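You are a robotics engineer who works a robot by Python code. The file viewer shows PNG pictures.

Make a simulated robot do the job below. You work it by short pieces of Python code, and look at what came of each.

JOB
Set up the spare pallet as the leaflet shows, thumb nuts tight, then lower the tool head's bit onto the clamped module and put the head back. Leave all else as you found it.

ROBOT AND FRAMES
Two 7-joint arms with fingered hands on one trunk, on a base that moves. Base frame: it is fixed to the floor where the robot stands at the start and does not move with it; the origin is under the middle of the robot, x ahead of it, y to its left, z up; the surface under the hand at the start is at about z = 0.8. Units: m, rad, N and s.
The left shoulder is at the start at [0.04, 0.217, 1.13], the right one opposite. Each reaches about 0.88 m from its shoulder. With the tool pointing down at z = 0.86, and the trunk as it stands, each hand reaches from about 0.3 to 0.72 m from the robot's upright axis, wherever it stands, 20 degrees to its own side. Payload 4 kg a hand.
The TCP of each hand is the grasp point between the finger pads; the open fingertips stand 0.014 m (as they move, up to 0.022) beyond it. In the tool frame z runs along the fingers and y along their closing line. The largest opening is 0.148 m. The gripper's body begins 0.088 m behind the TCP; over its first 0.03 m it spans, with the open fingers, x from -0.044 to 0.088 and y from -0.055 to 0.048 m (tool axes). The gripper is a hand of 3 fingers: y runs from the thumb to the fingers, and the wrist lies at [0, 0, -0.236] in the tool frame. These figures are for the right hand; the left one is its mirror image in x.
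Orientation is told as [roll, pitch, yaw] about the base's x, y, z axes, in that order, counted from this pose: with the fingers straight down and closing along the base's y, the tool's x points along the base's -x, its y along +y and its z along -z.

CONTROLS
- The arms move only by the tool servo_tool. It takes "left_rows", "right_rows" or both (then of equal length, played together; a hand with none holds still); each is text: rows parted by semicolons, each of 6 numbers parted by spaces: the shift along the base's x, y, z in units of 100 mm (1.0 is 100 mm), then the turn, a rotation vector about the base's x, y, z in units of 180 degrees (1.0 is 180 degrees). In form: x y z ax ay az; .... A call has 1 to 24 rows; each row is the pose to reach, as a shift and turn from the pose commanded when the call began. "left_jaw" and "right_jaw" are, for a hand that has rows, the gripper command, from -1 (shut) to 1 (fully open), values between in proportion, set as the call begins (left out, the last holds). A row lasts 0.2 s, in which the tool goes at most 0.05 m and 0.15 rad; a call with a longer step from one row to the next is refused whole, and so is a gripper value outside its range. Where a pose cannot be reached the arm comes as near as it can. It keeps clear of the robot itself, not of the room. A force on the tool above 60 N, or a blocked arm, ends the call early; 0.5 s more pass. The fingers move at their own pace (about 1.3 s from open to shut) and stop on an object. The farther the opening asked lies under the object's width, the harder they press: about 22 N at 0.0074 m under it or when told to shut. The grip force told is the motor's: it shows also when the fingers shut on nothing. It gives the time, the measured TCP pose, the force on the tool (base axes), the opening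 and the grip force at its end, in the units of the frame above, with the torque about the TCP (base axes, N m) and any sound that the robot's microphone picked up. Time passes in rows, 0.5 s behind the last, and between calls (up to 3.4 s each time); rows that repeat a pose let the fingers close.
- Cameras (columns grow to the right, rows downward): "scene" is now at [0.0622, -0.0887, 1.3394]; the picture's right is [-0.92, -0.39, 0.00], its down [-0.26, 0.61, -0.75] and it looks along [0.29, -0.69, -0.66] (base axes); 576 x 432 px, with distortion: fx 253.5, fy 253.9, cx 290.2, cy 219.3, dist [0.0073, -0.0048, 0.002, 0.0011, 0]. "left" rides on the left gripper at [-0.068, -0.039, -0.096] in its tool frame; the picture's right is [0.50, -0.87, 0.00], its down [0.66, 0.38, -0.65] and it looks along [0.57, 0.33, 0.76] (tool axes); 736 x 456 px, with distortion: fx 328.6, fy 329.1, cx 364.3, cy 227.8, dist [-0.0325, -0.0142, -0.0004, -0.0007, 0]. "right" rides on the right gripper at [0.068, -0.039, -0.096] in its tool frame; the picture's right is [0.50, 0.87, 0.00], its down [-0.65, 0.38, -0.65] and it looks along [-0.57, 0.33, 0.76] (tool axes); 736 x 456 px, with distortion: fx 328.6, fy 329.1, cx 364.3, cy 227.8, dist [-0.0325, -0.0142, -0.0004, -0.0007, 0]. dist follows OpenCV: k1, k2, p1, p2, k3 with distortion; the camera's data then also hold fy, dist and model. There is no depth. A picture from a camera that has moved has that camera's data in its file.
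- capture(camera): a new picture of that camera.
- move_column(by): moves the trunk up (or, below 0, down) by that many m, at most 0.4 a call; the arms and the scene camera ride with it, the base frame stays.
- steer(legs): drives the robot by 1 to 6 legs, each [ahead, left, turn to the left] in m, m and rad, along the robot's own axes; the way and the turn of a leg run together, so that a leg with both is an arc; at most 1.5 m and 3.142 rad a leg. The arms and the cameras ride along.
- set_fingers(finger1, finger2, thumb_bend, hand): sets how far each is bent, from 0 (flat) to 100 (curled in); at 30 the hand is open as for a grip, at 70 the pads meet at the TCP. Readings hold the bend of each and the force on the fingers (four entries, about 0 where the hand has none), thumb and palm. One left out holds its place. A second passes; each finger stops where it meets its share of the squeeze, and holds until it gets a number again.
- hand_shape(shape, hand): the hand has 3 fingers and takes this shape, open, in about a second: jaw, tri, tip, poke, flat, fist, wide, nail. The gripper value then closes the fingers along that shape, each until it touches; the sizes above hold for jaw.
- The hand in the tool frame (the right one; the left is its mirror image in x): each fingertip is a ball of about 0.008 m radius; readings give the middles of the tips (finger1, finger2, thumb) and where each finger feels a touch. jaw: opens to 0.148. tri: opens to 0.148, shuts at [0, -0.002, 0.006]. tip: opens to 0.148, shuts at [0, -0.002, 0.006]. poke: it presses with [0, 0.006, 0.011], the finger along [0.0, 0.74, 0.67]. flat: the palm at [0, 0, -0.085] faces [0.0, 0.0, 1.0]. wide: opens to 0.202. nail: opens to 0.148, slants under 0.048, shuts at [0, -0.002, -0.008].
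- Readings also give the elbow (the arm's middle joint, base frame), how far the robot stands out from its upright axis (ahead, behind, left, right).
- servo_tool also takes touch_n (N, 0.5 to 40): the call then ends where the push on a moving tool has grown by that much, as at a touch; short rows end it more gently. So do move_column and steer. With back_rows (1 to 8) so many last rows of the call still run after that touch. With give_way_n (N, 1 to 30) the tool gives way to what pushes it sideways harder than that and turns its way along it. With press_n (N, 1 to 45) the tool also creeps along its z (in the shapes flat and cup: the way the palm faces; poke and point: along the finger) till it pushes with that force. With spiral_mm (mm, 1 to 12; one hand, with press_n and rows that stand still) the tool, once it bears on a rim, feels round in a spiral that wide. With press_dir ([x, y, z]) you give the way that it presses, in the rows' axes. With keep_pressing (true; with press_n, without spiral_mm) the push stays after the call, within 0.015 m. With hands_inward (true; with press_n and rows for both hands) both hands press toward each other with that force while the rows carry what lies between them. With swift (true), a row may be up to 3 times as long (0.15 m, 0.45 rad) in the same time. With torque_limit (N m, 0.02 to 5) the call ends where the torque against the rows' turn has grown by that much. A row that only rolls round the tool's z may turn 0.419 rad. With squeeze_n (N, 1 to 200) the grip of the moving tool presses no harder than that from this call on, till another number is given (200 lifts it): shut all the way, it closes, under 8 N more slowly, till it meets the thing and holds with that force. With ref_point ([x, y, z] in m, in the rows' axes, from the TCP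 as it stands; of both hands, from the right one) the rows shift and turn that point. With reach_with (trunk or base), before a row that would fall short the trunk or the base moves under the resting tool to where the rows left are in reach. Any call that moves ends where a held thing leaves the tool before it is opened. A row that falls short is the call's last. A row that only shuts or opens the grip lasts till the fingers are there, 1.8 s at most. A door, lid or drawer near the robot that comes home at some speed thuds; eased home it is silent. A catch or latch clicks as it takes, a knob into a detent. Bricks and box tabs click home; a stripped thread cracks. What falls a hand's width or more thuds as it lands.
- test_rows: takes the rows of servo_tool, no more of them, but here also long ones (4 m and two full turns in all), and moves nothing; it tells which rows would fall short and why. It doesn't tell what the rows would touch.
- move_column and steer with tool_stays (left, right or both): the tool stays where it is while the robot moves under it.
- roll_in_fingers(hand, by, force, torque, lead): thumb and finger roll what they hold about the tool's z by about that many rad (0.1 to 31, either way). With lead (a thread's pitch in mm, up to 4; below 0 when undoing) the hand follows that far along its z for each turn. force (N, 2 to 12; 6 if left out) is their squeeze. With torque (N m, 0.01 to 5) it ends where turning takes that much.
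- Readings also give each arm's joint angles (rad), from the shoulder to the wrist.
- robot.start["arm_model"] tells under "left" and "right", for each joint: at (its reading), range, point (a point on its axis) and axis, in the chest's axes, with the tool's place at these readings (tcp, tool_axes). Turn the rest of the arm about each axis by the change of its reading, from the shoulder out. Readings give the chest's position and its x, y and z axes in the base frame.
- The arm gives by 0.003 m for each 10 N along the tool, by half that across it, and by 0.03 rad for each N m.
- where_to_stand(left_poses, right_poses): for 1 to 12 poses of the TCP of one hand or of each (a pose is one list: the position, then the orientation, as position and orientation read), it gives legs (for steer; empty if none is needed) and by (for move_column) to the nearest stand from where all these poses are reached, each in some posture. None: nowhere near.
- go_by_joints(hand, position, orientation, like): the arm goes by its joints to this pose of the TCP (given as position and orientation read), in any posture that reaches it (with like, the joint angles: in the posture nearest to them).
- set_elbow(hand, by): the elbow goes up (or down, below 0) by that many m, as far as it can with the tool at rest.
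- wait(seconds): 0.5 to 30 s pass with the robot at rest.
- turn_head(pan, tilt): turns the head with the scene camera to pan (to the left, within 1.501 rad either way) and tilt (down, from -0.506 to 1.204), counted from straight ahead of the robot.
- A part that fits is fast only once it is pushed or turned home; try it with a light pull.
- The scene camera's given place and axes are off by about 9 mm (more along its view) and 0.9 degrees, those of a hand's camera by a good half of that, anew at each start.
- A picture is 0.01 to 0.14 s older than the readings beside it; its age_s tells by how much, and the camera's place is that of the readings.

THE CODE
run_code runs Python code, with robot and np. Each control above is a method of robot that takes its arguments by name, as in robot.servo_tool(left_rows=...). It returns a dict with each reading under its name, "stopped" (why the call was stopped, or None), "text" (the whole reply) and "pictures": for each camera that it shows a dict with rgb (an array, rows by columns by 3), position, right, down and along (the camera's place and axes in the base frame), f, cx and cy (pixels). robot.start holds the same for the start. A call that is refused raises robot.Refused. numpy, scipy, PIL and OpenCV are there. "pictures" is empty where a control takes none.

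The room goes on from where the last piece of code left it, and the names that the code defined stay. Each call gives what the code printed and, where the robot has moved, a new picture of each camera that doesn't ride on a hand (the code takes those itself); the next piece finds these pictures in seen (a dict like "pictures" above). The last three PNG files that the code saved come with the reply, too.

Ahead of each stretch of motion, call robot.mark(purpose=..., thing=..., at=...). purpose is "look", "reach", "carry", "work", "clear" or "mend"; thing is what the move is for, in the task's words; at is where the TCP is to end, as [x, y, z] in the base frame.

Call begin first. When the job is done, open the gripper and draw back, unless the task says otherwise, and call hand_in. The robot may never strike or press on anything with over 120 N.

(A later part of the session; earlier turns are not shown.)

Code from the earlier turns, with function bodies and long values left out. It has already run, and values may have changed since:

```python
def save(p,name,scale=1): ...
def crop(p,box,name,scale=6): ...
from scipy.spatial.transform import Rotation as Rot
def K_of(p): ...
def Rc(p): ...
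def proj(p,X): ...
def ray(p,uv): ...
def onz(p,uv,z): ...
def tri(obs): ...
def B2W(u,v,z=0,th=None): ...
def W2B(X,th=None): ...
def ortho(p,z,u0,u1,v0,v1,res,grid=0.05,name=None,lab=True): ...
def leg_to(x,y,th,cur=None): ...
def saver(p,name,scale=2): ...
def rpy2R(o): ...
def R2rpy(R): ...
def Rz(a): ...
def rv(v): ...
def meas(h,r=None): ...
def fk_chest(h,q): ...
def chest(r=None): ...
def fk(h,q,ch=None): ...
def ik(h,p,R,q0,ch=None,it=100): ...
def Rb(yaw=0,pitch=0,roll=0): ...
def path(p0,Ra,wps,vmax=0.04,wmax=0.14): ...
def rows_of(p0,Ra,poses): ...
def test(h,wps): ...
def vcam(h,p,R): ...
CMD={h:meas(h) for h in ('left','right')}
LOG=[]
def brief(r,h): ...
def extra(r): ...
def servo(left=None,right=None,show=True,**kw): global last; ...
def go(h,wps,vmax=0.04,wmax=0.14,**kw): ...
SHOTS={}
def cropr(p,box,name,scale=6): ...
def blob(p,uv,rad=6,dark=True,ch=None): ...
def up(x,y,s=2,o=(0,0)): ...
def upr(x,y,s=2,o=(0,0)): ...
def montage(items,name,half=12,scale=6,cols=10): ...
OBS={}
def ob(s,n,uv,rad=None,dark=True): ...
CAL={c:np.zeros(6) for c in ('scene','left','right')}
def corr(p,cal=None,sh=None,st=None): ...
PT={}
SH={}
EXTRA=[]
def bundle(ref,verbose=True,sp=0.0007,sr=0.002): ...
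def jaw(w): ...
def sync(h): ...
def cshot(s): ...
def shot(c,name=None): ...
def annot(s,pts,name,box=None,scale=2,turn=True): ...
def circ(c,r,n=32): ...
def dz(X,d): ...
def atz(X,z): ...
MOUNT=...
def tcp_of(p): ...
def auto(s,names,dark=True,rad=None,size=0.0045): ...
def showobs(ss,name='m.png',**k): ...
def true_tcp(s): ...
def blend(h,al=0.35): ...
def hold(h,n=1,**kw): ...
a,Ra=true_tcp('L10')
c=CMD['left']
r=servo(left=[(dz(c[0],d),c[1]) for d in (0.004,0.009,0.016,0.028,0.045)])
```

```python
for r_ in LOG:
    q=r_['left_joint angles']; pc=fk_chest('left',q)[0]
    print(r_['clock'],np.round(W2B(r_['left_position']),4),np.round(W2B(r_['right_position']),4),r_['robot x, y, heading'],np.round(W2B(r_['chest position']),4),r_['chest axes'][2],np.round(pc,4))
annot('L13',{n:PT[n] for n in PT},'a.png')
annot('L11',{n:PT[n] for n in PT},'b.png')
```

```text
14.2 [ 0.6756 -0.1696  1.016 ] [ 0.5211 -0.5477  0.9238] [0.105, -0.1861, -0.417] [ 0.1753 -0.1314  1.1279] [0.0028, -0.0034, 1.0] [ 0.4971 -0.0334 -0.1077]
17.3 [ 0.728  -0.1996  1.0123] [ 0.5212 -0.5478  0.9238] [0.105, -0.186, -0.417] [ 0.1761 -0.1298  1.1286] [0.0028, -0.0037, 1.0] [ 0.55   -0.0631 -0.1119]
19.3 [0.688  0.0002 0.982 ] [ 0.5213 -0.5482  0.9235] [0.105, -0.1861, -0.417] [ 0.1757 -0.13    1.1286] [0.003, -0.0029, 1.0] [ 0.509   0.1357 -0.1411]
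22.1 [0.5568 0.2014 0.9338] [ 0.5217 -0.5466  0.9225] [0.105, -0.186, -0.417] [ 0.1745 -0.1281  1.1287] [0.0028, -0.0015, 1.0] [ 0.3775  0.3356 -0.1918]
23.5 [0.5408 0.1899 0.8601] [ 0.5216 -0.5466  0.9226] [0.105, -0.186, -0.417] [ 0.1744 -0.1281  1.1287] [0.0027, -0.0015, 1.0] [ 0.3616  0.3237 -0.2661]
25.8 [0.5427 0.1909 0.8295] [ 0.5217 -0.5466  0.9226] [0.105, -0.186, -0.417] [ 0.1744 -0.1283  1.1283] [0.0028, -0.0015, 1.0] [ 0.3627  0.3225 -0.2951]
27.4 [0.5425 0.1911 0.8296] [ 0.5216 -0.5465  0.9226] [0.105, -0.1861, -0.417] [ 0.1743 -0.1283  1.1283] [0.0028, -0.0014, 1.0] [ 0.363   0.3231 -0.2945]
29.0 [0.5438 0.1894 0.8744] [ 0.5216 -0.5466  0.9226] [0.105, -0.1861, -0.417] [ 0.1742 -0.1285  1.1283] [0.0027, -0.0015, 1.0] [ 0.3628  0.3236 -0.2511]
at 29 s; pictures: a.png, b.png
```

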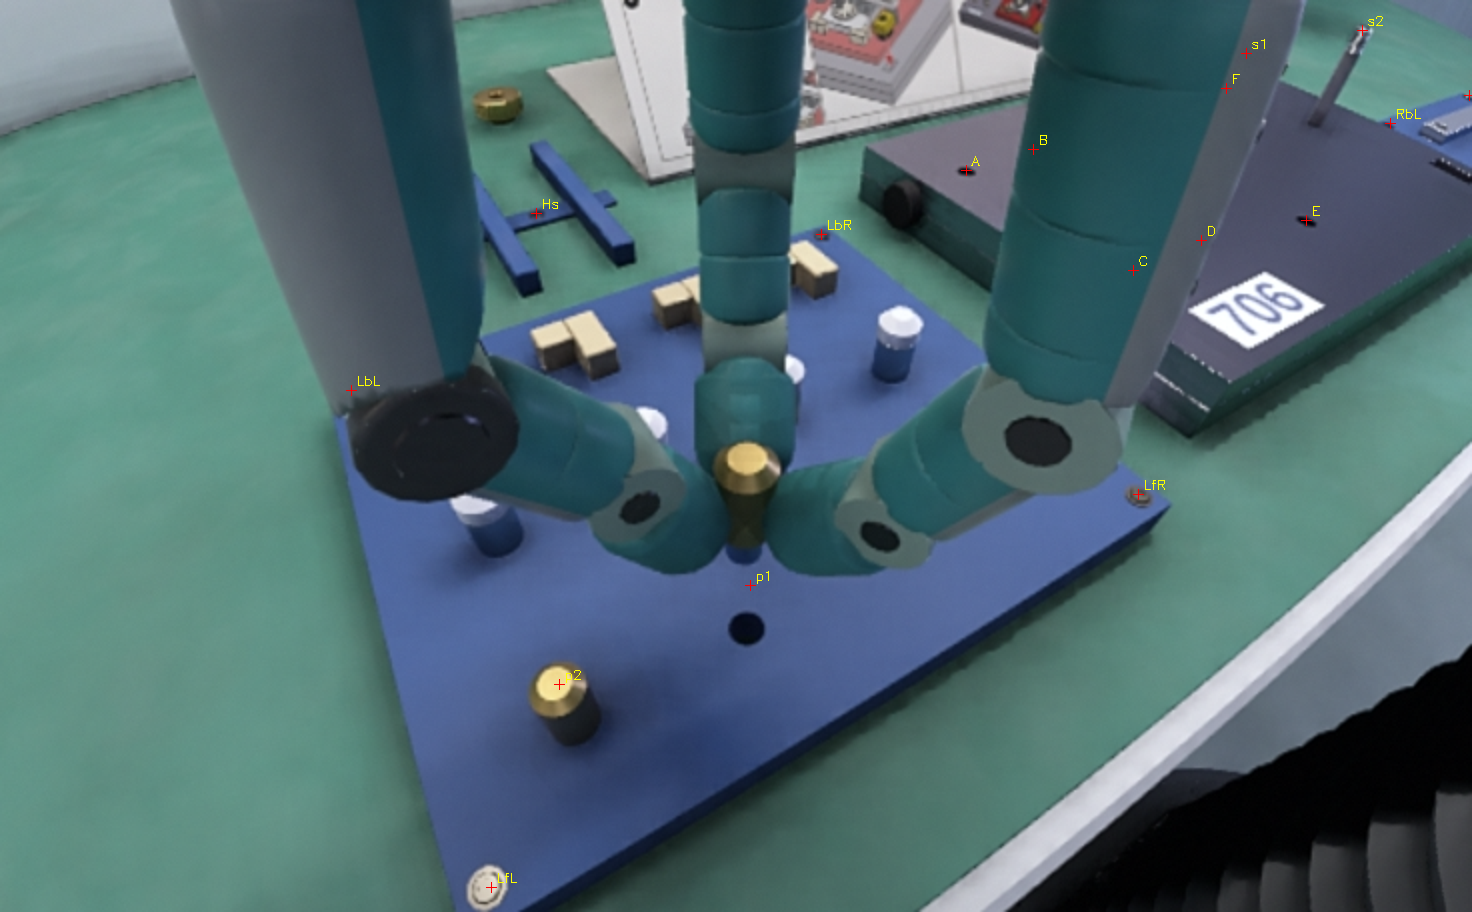

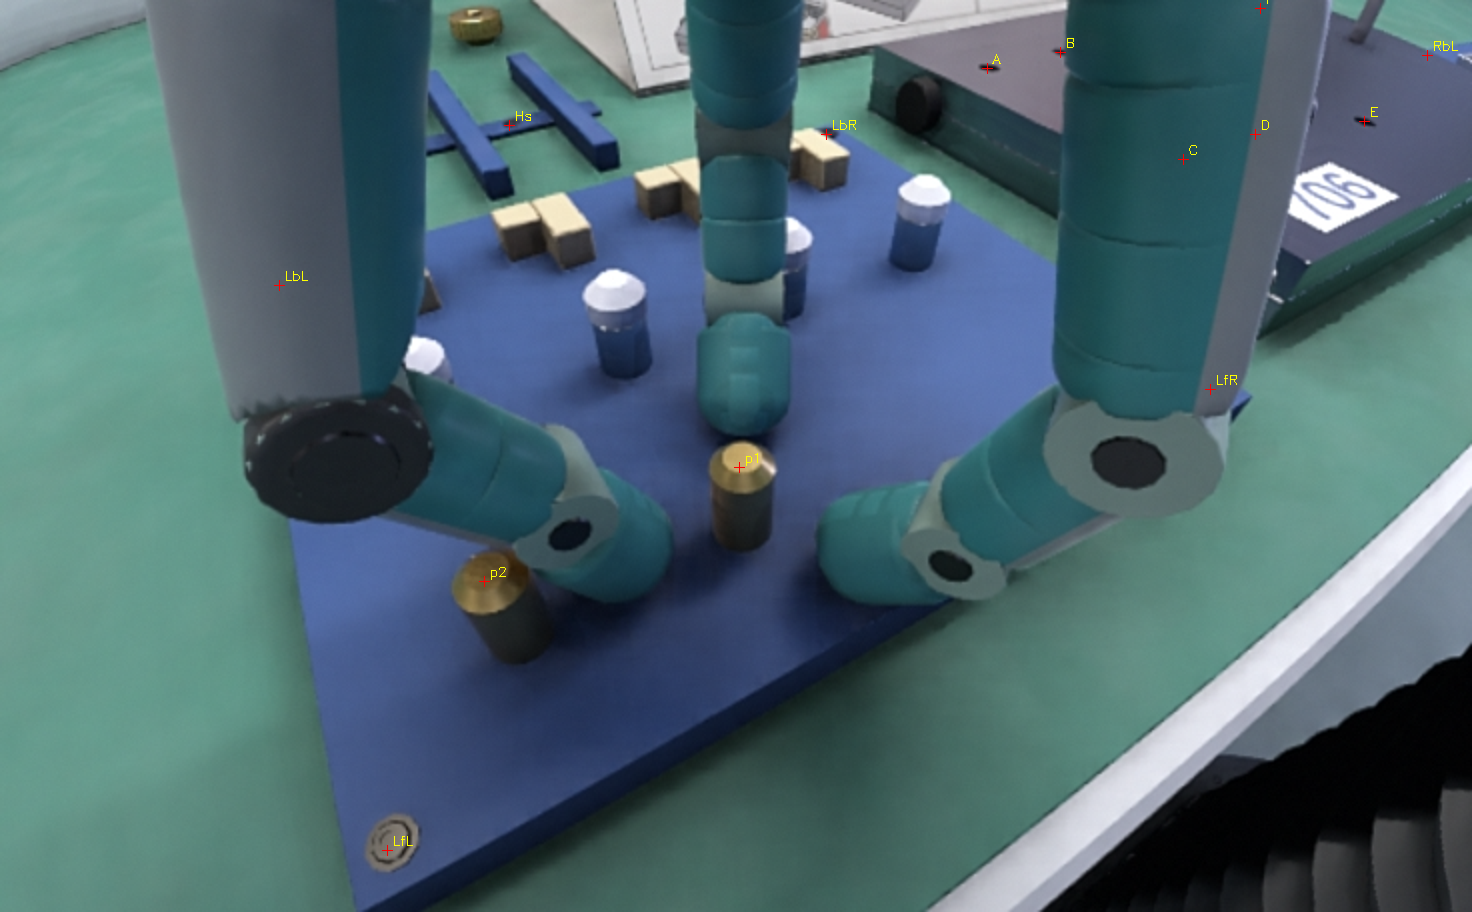

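```python
auto('L13',['A','E']); ob('L13','h1',upr(747,628),13); ob('L13','p2',upr(555,685)); ob('L13','LfL',upr(488,887),15,False); ob('L13','LfR',upr(1139,495)); ob('L13','LbR',upr(822,234)); ob('L13','Hs',upr(537,213))
auto('L11',['A','E']); ob('L11','p1',up(612,403,4,(218,128))*[-1,-1]+[735,455]); ob('L11','LfL',upr(392,842)); ob('L11','Hs',upr(511,122)); ob('L11','p2',upr(486,569))
EXTRA.append(lambda pt:(pt['h1']-pt['p1'])[:2]/0.0003)
PT['h1']=atz(PT['p1'],0.813)
sol=bundle(1,verbose=False,sp=0.0009)
for n in ['h1','p1','p2','E','F','s1','s2']: print(n,W2B(PT[n]))
for s in ['L10','L11','L13']: print(s,W2B(true_tcp(s)[0]),W2B(SHOTS[s]['cmd'][0]))
print(CAL['left']*1000)
c=CMD['left']; ps=np.radians(96)
tgt=atz(PT['F'],0.890)
def smooth(P0,pts,R0_,R1,n,rs=(0,1)):
    "rows along a spline through pts, the turn spread over the share rs of the way"
    from scipy.interpolate import PchipInterpolator
    P_=np.array([P0]+list(pts)); d=np.r_[0,np.cumsum(np.linalg.norm(np.diff(P_,axis=0),axis=1))]
    f=PchipInterpolator(d,P_); out=[]
    w=Rot.from_matrix(R1@R0_.T).as_rotvec() if not np.isscalar(R1) else np.array([0,0,R1])
    for s in np.linspace(0,1,n+1)[1:]:
        e=0.75*s+0.25*(3*s*s-2*s**3)
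        t=np.clip((s-rs[0])/(rs[1]-rs[0]),0,1)
        out.append((f(e*d[-1]),rv(w*t)@R0_))
    return out
rows=smooth(c[0],[B2W(0.57,0.12,0.91),B2W(0.65,-0.1,0.925),atz(PT['F'],0.92),tgt],c[1],Rb(ps),16,(0,0.8))
print([round(np.linalg.norm(a[0]-b[0]),3) for a,b in zip(rows[1:],rows)])
r=servo(left=rows)
shot('left','L14')
annot('L14',{n:PT[n] for n in PT},'a.png')
```

```text
h1 [0.5399 0.1914 0.8135]
p1 [0.5399 0.1914 0.8355]
p2 [0.5398 0.2377 0.8357]
E [ 0.5717 -0.1088  0.8296]
F [ 0.6814 -0.2209  0.8297]
s1 [ 0.6282 -0.1069  0.8803]
s2 [ 0.6289 -0.2223  0.8796]
L10 [0.5406 0.1904 0.8596] [0.5406 0.1903 0.862 ]
L11 [0.5416 0.1899 0.8289] [0.5402 0.1909 0.8305]
L13 [0.5424 0.1907 0.8735] [0.5402 0.1909 0.8755]
[ 0.8254 -1.1736 -0.0126 -5.493  -2.5625  3.1774]
[np.float64(0.027), np.float64(0.027), np.float64(0.029), np.float64(0.031), np.float64(0.032), np.float64(0.033), np.float64(0.034), np.float64(0.034), np.float64(0.033), np.float64(0.034), np.float64(0.04), np.float64(0.037), np.float64(0.024), np.float64(0.007), np.float64(0.027)]
left B=[ 0.6822 -0.2207  0.8903] rpy=[-0.005  0.002  1.675] F=[ 0.3 -0.3 -0.1] M=[ 0.03 -0.03  0.01] w=0.0065 g=8.2 ff=[9.8, 5.5, 0.1, 0.1, 10.1, 0.1] q=[ 1.62 -0.03 -1.65  1.28 -2.07  1.81  0.85]
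  t=33.5 stopped=None left joints allow a turn about the tool's z of: [3.84, -2.443]
at 33 s; pictures: scene, a.png
```

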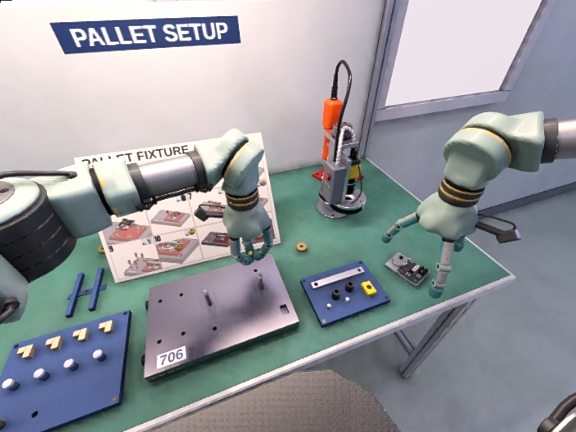

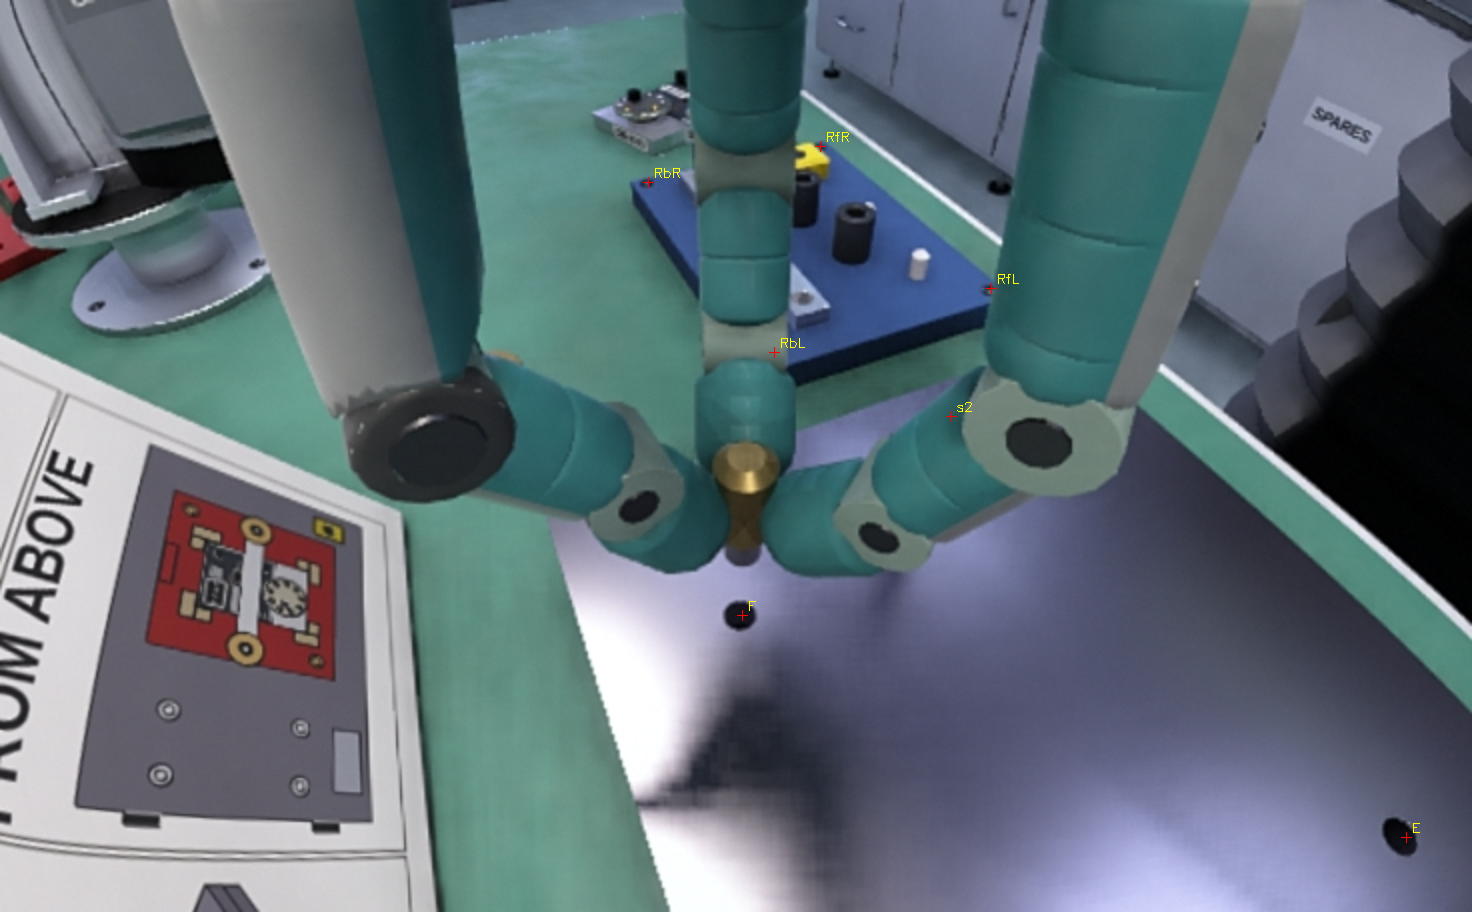

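```python
ob('L14','F',upr(740,615),12); ob('L14','E',upr(1400,836),14); ob('L14','RbR',upr(648,183)); ob('L14','RfL',upr(988,289))
sol=bundle(1,verbose=False,sp=0.0009)
def toolcam(s):
    "the picture with its camera given in the tool frame"
    p=SHOTS[s] if isinstance(s,str) else s
    m,M=MOUNT[p['cam']]; q=dict(p); q.update(position=m,right=M[0],down=M[1],along=M[2]); return corr(q)
def crp(x,y,s,box): return np.array([735,455])-up(x,y,s,box[:2])
print(CAL['left']*1000)
for n in ['h1','p1','E','F']: print(n,W2B(PT[n]))
for s in ['L11','L13','L14']: print(s,W2B(true_tcp(s)[0]),W2B(SHOTS[s]['cmd'][0]))
a,Ra=true_tcp('L13'); print('tray hole in tool frame',Ra.T@(PT['h1']-a))
a,Ra=true_tcp('L11'); zt=(Ra.T@(PT['p1']-a)); print('pin top in tool frame before closing',zt)
a,Ra=true_tcp('L14'); print('F in tool frame',Ra.T@(PT['F']-a))
tc=toolcam('L14')
top=blob(SHOTS['L13'],crp(621,406,4,(218,128)),13,False); X=onz(tc,top,zt[2]); print('top',X)
box=(318,190,418,330)
cropr(SHOTS['L14'],box,'a.png',9); cropr(SHOTS['L13'],box,'b.png',9)
```

```text
[ 0.7917 -1.535   0.0084 -5.3461 -2.2493  2.7485]
h1 [0.5398 0.1915 0.8128]
p1 [0.5397 0.1915 0.8349]
E [ 0.5718 -0.1091  0.829 ]
F [ 0.6817 -0.2211  0.829 ]
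L11 [0.5416 0.1899 0.8287] [0.5402 0.1909 0.8305]
L13 [0.5424 0.1907 0.8734] [0.5402 0.1909 0.8755]
L14 [ 0.681  -0.219   0.8903] [ 0.6814 -0.2209  0.89  ]
tray hole in tool frame [-0.0023 -0.0007  0.0605]
pin top in tool frame before closing [-0.0019 -0.0016 -0.0062]
F in tool frame [ 0.0021 -0.0001  0.0613]
top [-0.0026 -0.0008 -0.0062]
at 33 s; pictures: a.png, b.png
```

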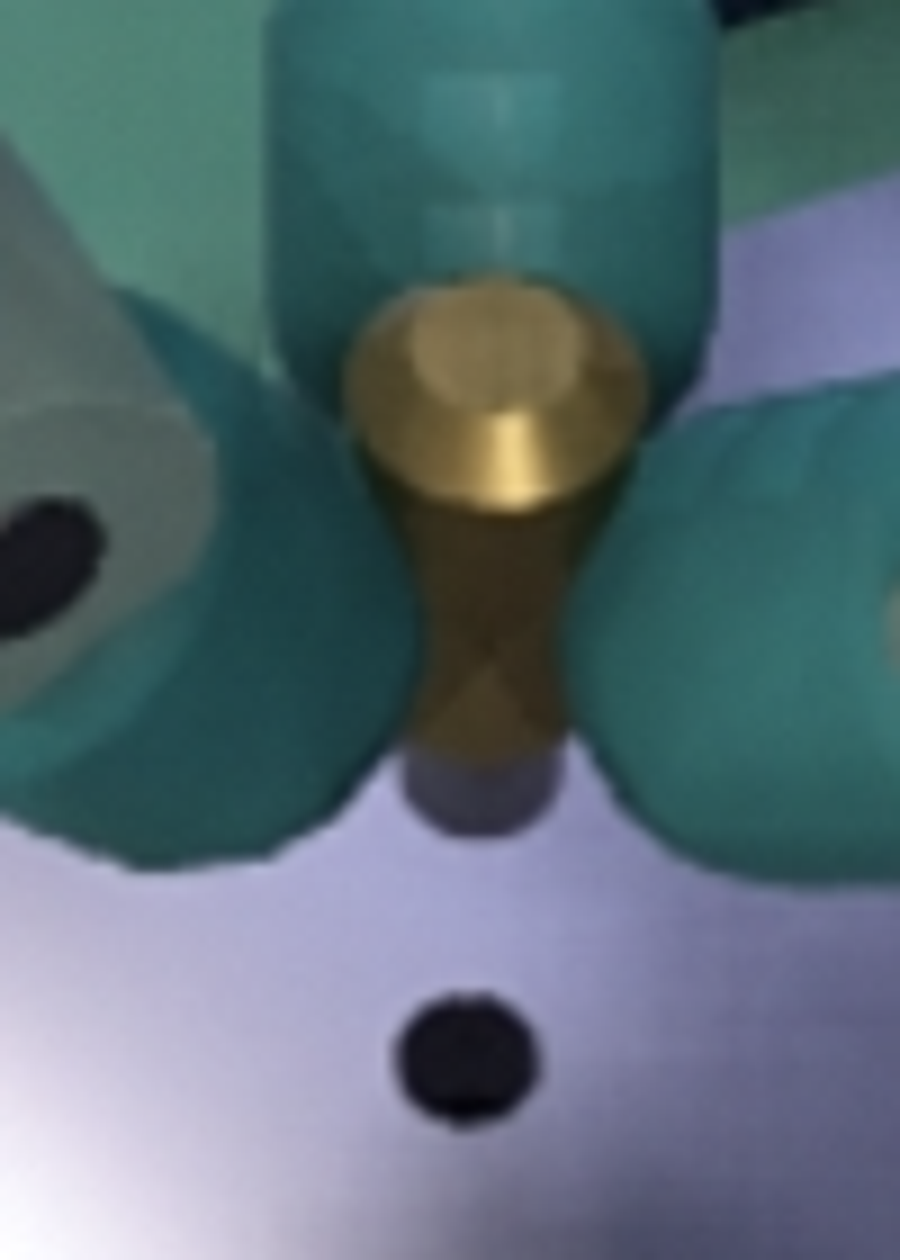

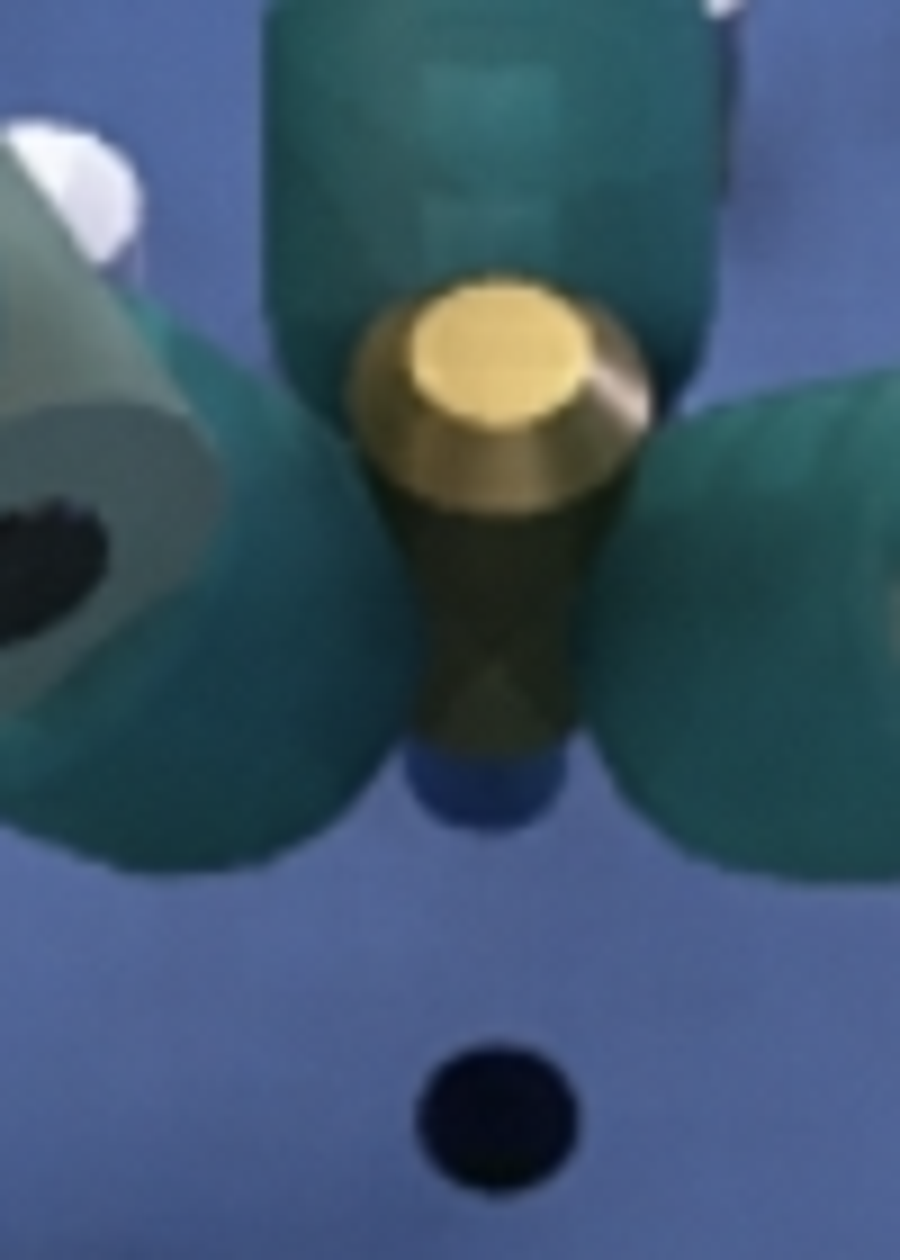

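```python
a,Ra=true_tcp('L14')
tipT=np.array([-0.0026,-0.0009,0.027])
want=dz(PT['F'],0.004)-Ra@tipT
c=CMD['left']; CMD['left']=(a,c[1])
r=go('left',[(want,c[1])],vmax=0.012)
shot('left','L15')
tc=toolcam('L15')
annot('L15',{n:PT[n] for n in PT},'b.png')
cropr(SHOTS['L15'],box,'a.png',9)
print(np.array([735,455])-proj(tc,[tipT,tipT+[0,0,0.004]]))
```

```text
left B=[ 0.683  -0.2261  0.859 ] rpy=[-0.004  0.     1.675] F=[-0.7  0.7 -0.9] M=[ 0.01  0.   -0.02] w=0.0065 g=8.2 ff=[9.8, 5.6, 0.0, 0.1, 10.0, 0.0] q=[ 1.57 -0.05 -1.68  1.24 -2.09  1.77  0.86]
  t=34.5 stopped=None left joints allow a turn about the tool's z of: [3.84, -2.443]
[[373.1051 279.2835]
 [373.0573 284.1611]]
at 35 s; pictures: scene, b.png, a.png
```

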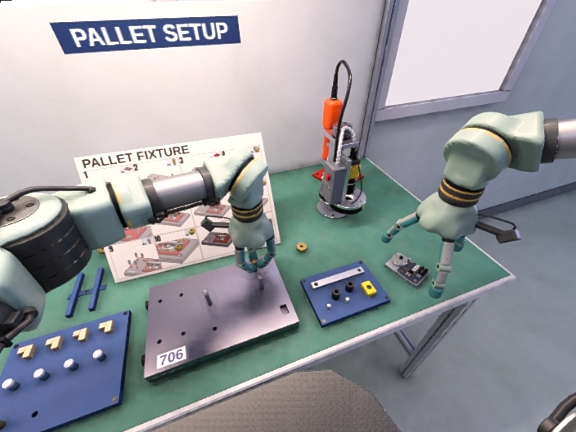

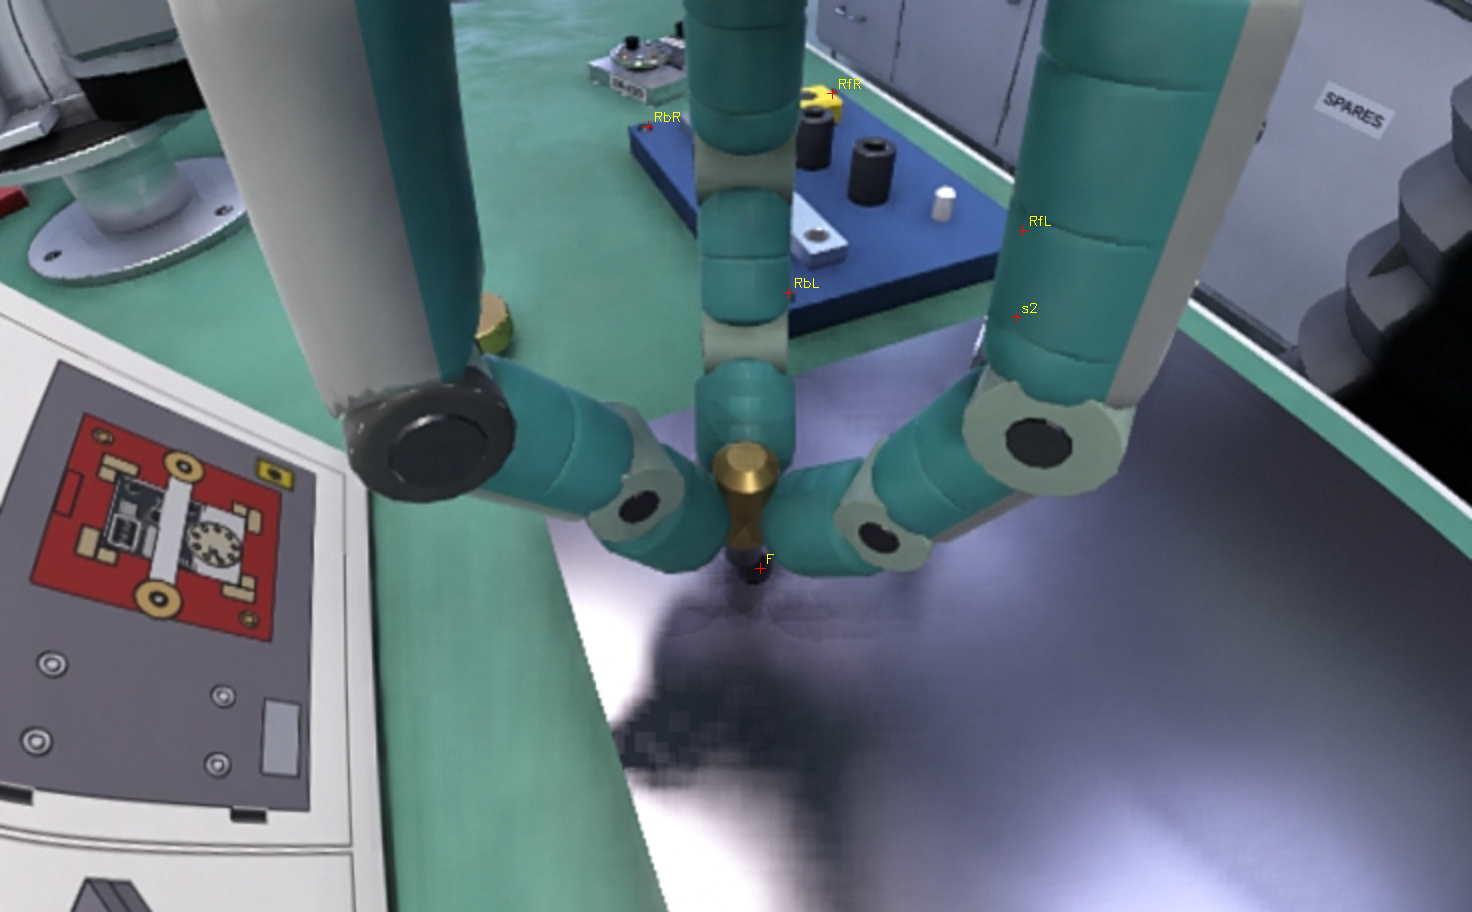

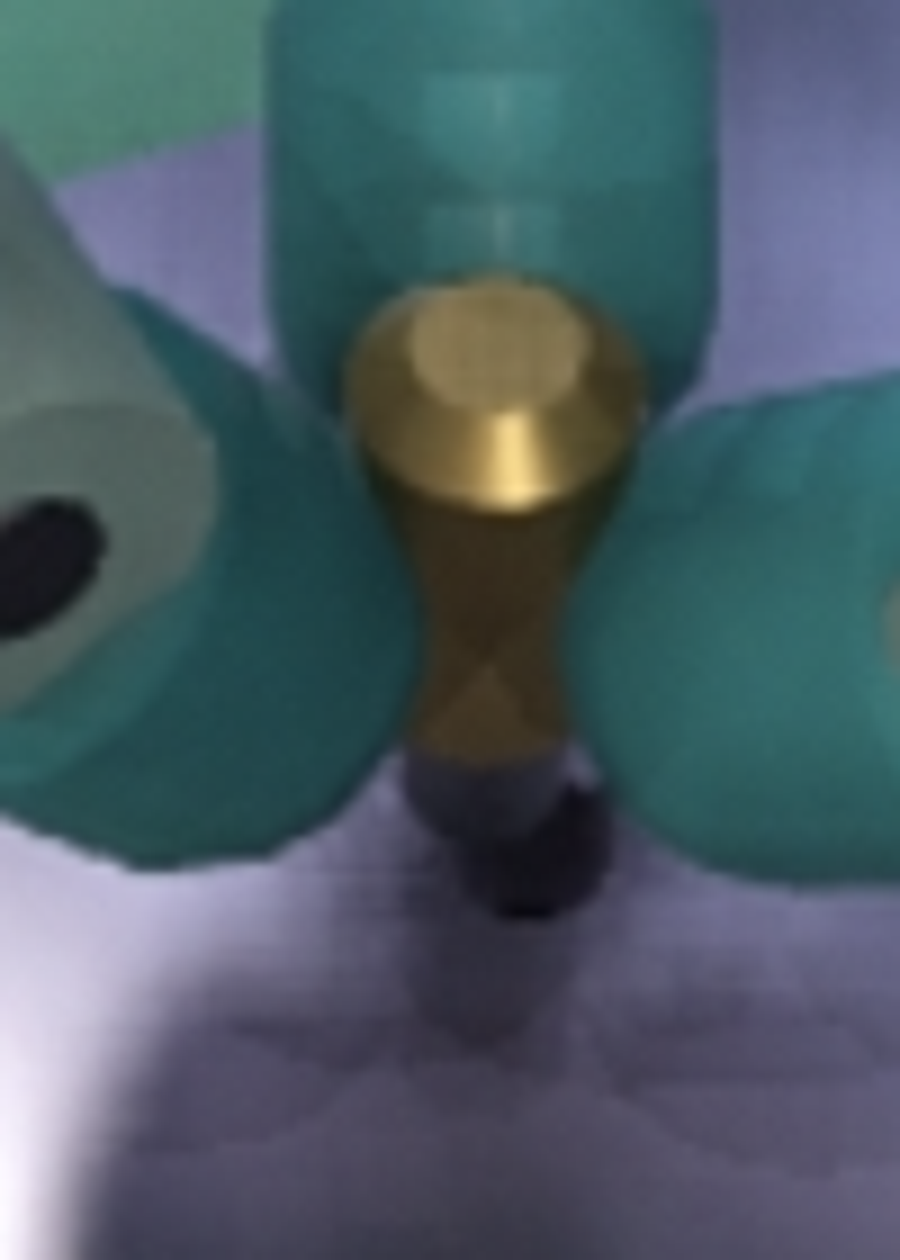

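```python
p=cshot('L15'); c=CMD['left']
d=-p['right']*0.0023; d[2]=-0.002
r=servo(left=[(c[0]+d,c[1])])
shot('left','L16'); cropr(SHOTS['L16'],box,'a.png',7)
robot.mark(purpose="work", thing="press the first locating pin home", at=list(map(float,atz(c[0]+d,0.845))))
r=hold('left',3,press_n=8,spiral_mm=3)
shot('left','L17'); cropr(SHOTS['L17'],box,'b.png',7)
```

```text
left B=[ 0.6808 -0.2237  0.8568] rpy=[-0.005  0.     1.674] F=[0.6 0.2 0.2] M=[-0.02  0.01 -0.02] w=0.0067 g=9.0 ff=[9.8, 5.6, 0.0, 0.0, 10.1, 0.0] q=[ 1.57 -0.04 -1.68  1.26 -2.1   1.77  0.87]
  t=35.2 stopped=None left joints allow a turn about the tool's z of: [3.84, -2.443]
left B=[ 0.6807 -0.2219  0.8451] rpy=[-0.002 -0.011  1.674] F=[ 2.2 -3.7  3. ] M=[-0.03 -0.01  0.  ] w=0.0077 g=12.4 ff=[11.9, 8.3, 0.1, 0.1, 15.3, 0.0] q=[ 1.55 -0.05 -1.7   1.25 -2.09  1.75  0.88]
  t=53.1 stopped=None left joints allow a turn about the tool's z of: [3.84, -2.443] | the left tool went since the first touch: [0.0002, 0.0012, -0.0037]
at 53 s; pictures: scene, a.png, b.png
```

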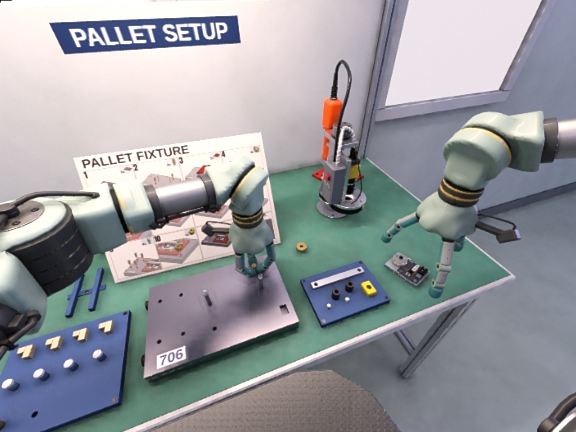

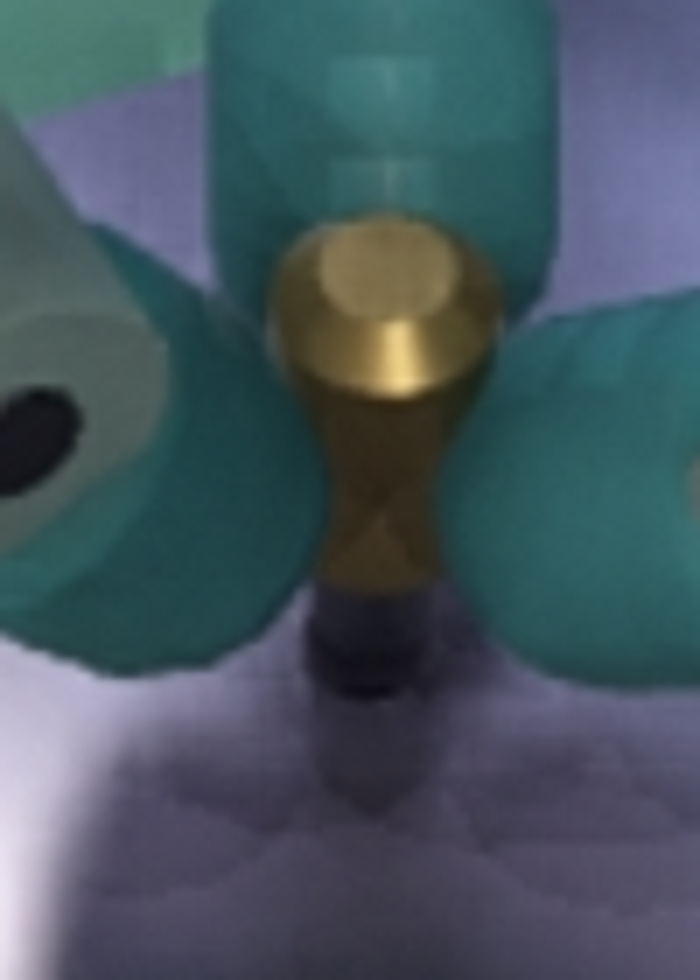

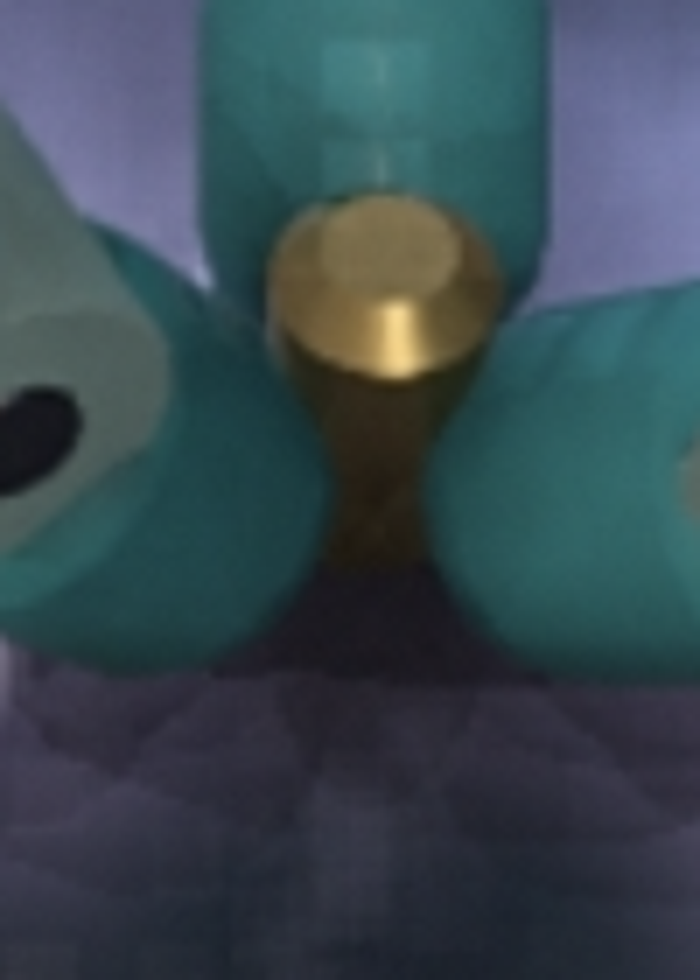

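```python
annot('L17',{n:PT[n] for n in PT},'a.png')
p=shot('scene','S17'); crop(p,(215,230,295,300),'b.png',12)
print(LOG[-1]['text'][-600:])
```

```text
0.0058], [-0.0703, 0.0402, 0.0061], [-0.0002, -0.0815, 0.0063]]
right_joint angles: [-0.379, 1.993, 0.187, 2.143, -1.742, 1.395, 1.822]
right_elbow: [-0.0023, -0.7381, 1.2617]
left joints allow a turn about the tool's z of: [3.84, -2.443]
the left tool went since the first touch: [0.0002, 0.0012, -0.0037]
trunk travel left (down, up): [-0.3, 0.206]
robot x, y, heading: [0.105, -0.1861, -0.417]
stands out: [0.571, 0.276, 0.276, 0.63]
chest position: [0.1077, -0.1902, 1.1283]
chest axes: [[0.9133, -0.4073, -0.0041], [0.4073, 0.9133, 0.0026], [0.0027, -0.0041, 1.0]]
head pan, tilt: [-0.353, 0.7]
at 53 s; pictures: a.png, b.png
```

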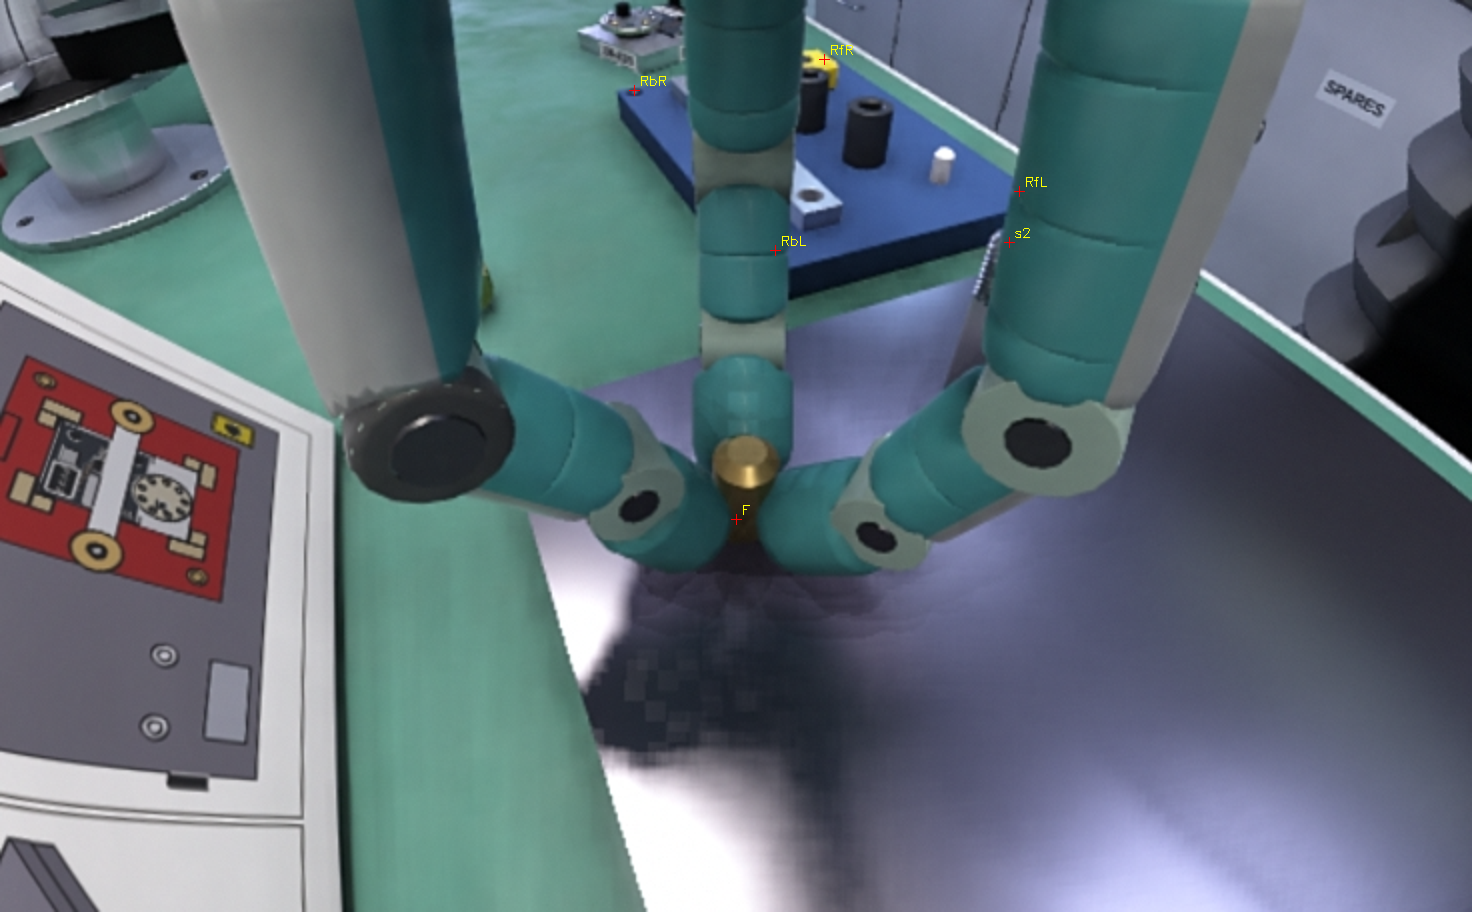

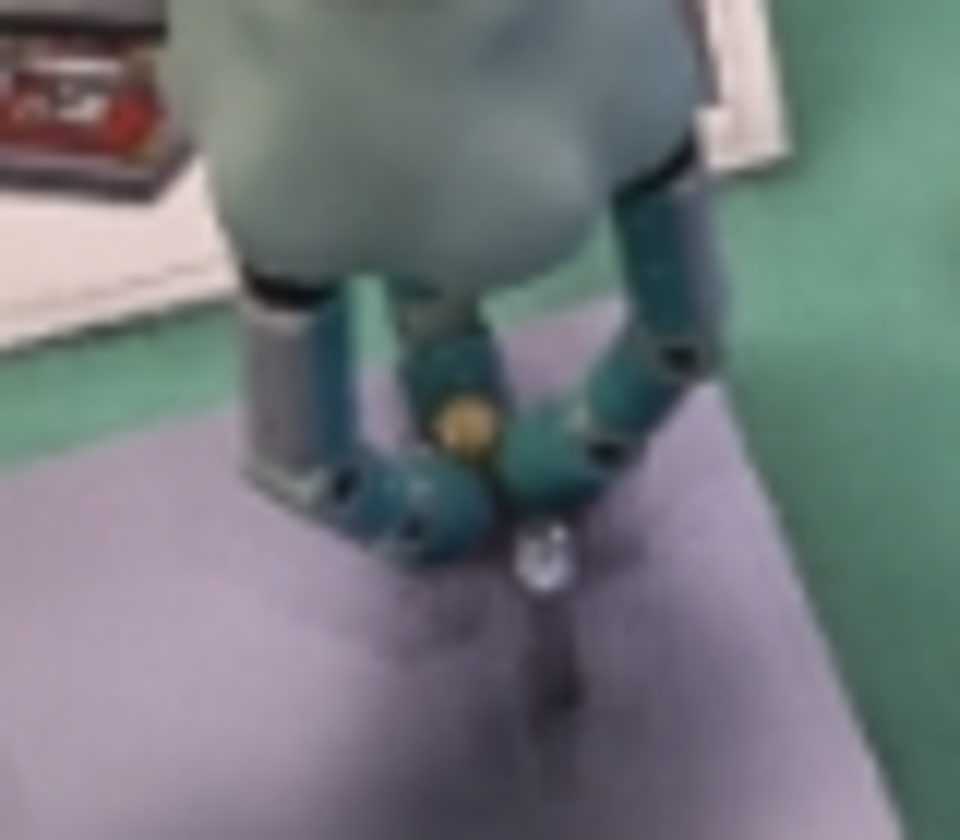

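```python
r=hold('left',4,press_n=14)
robot.mark(purpose="clear", thing="first locating pin", at=list(map(float,dz(CMD['left'][0],0.06))))
r=hold('left',1,left_jaw=jaw(0.03))
shot('left','L18'); cropr(SHOTS['L18'],box,'a.png',9)
```

```text
left B=[ 0.6809 -0.2214  0.8433] rpy=[-0.004 -0.009  1.674] F=[ 2.5 -3.4 11.7] M=[-0.04 -0.04 -0.03] w=0.0078 g=11.7 ff=[14.6, 9.3, 0.0, 0.0, 17.6, 0.0] q=[ 1.55 -0.05 -1.7   1.25 -2.1   1.74  0.87]
  t=54.5 stopped=None left joints allow a turn about the tool's z of: [3.84, -2.443] | heard: snap
left B=[ 0.6819 -0.2208  0.8434] rpy=[-0.004 -0.011  1.674] F=[0.  0.  0.9] M=[-0.02  0.   -0.02] w=0.0309 g=0.0 ff=[0.0, 0.1, 0.0, 0.1, 0.1, 0.1] q=[ 1.55 -0.05 -1.7   1.24 -2.09  1.74  0.87]
  t=56.6 stopped=None left joints allow a turn about the tool's z of: [3.84, -2.443]
at 57 s; pictures: scene, a.png
```

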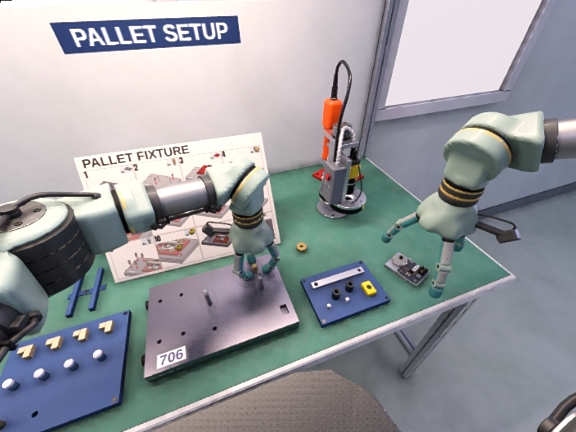

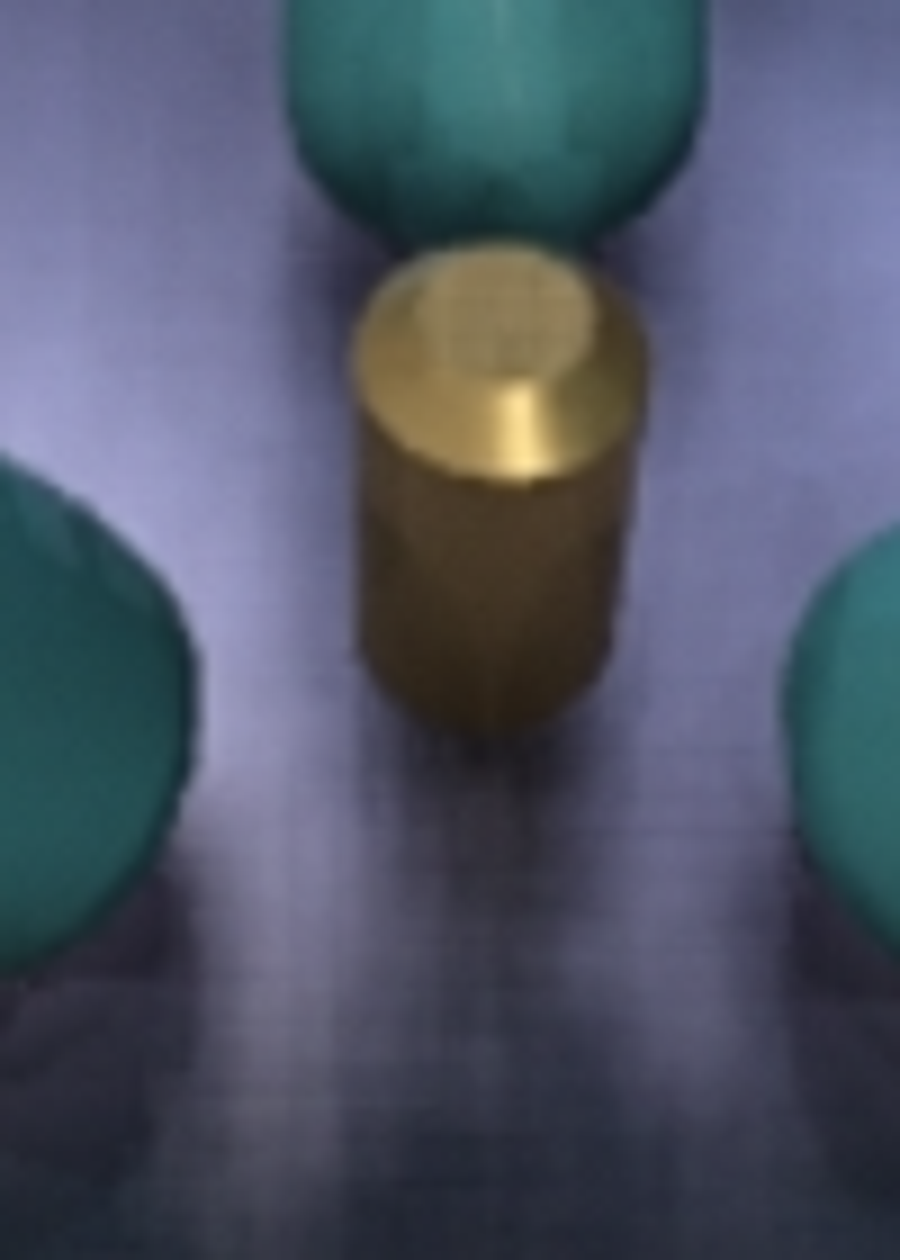

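```python
c=CMD['left']; ps=np.radians(154)
robot.mark(purpose="reach", thing="second brass locating pin", at=list(map(float,atz(PT['p2'],0.832))))
rows=[(dz(c[0],0.012),c[1]),(dz(c[0],0.035),c[1])]
rows+=smooth(rows[-1][0],[dz(c[0],0.07)+B2W(-0.005,0.02),B2W(0.64,-0.08,0.925),B2W(0.56,0.18,0.895),atz(PT['p2'],0.865)],c[1],Rb(ps),16,(0.12,0.9))
print([round(np.linalg.norm(a[0]-b[0]),3) for a,b in zip(rows[1:],rows)])
r=servo(left=rows)
shot('left','L19'); annot('L19',{n:PT[n] for n in PT},'a.png')
```

```text
[np.float64(0.023), np.float64(0.029), np.float64(0.021), np.float64(0.027), np.float64(0.034), np.float64(0.037), np.float64(0.035), np.float64(0.036), np.float64(0.036), np.float64(0.036), np.float64(0.036), np.float64(0.035), np.float64(0.033), np.float64(0.031), np.float64(0.029), np.float64(0.028), np.float64(0.026)]
left B=[0.5373 0.2382 0.8593] rpy=[ 0.002 -0.002  2.692] F=[ 0.4 -0.1 -0.1] M=[0.03 0.01 0.01] w=0.0310 g=0.0 ff=[0.0, 0.0, 0.1, 0.0, 0.0, 0.1] q=[ 1.54  1.32 -1.65  2.18 -2.2   1.79  1.44]
  t=61.5 stopped=None left joints allow a turn about the tool's z of: [4.538, -1.571]
at 62 s; pictures: scene, a.png
```

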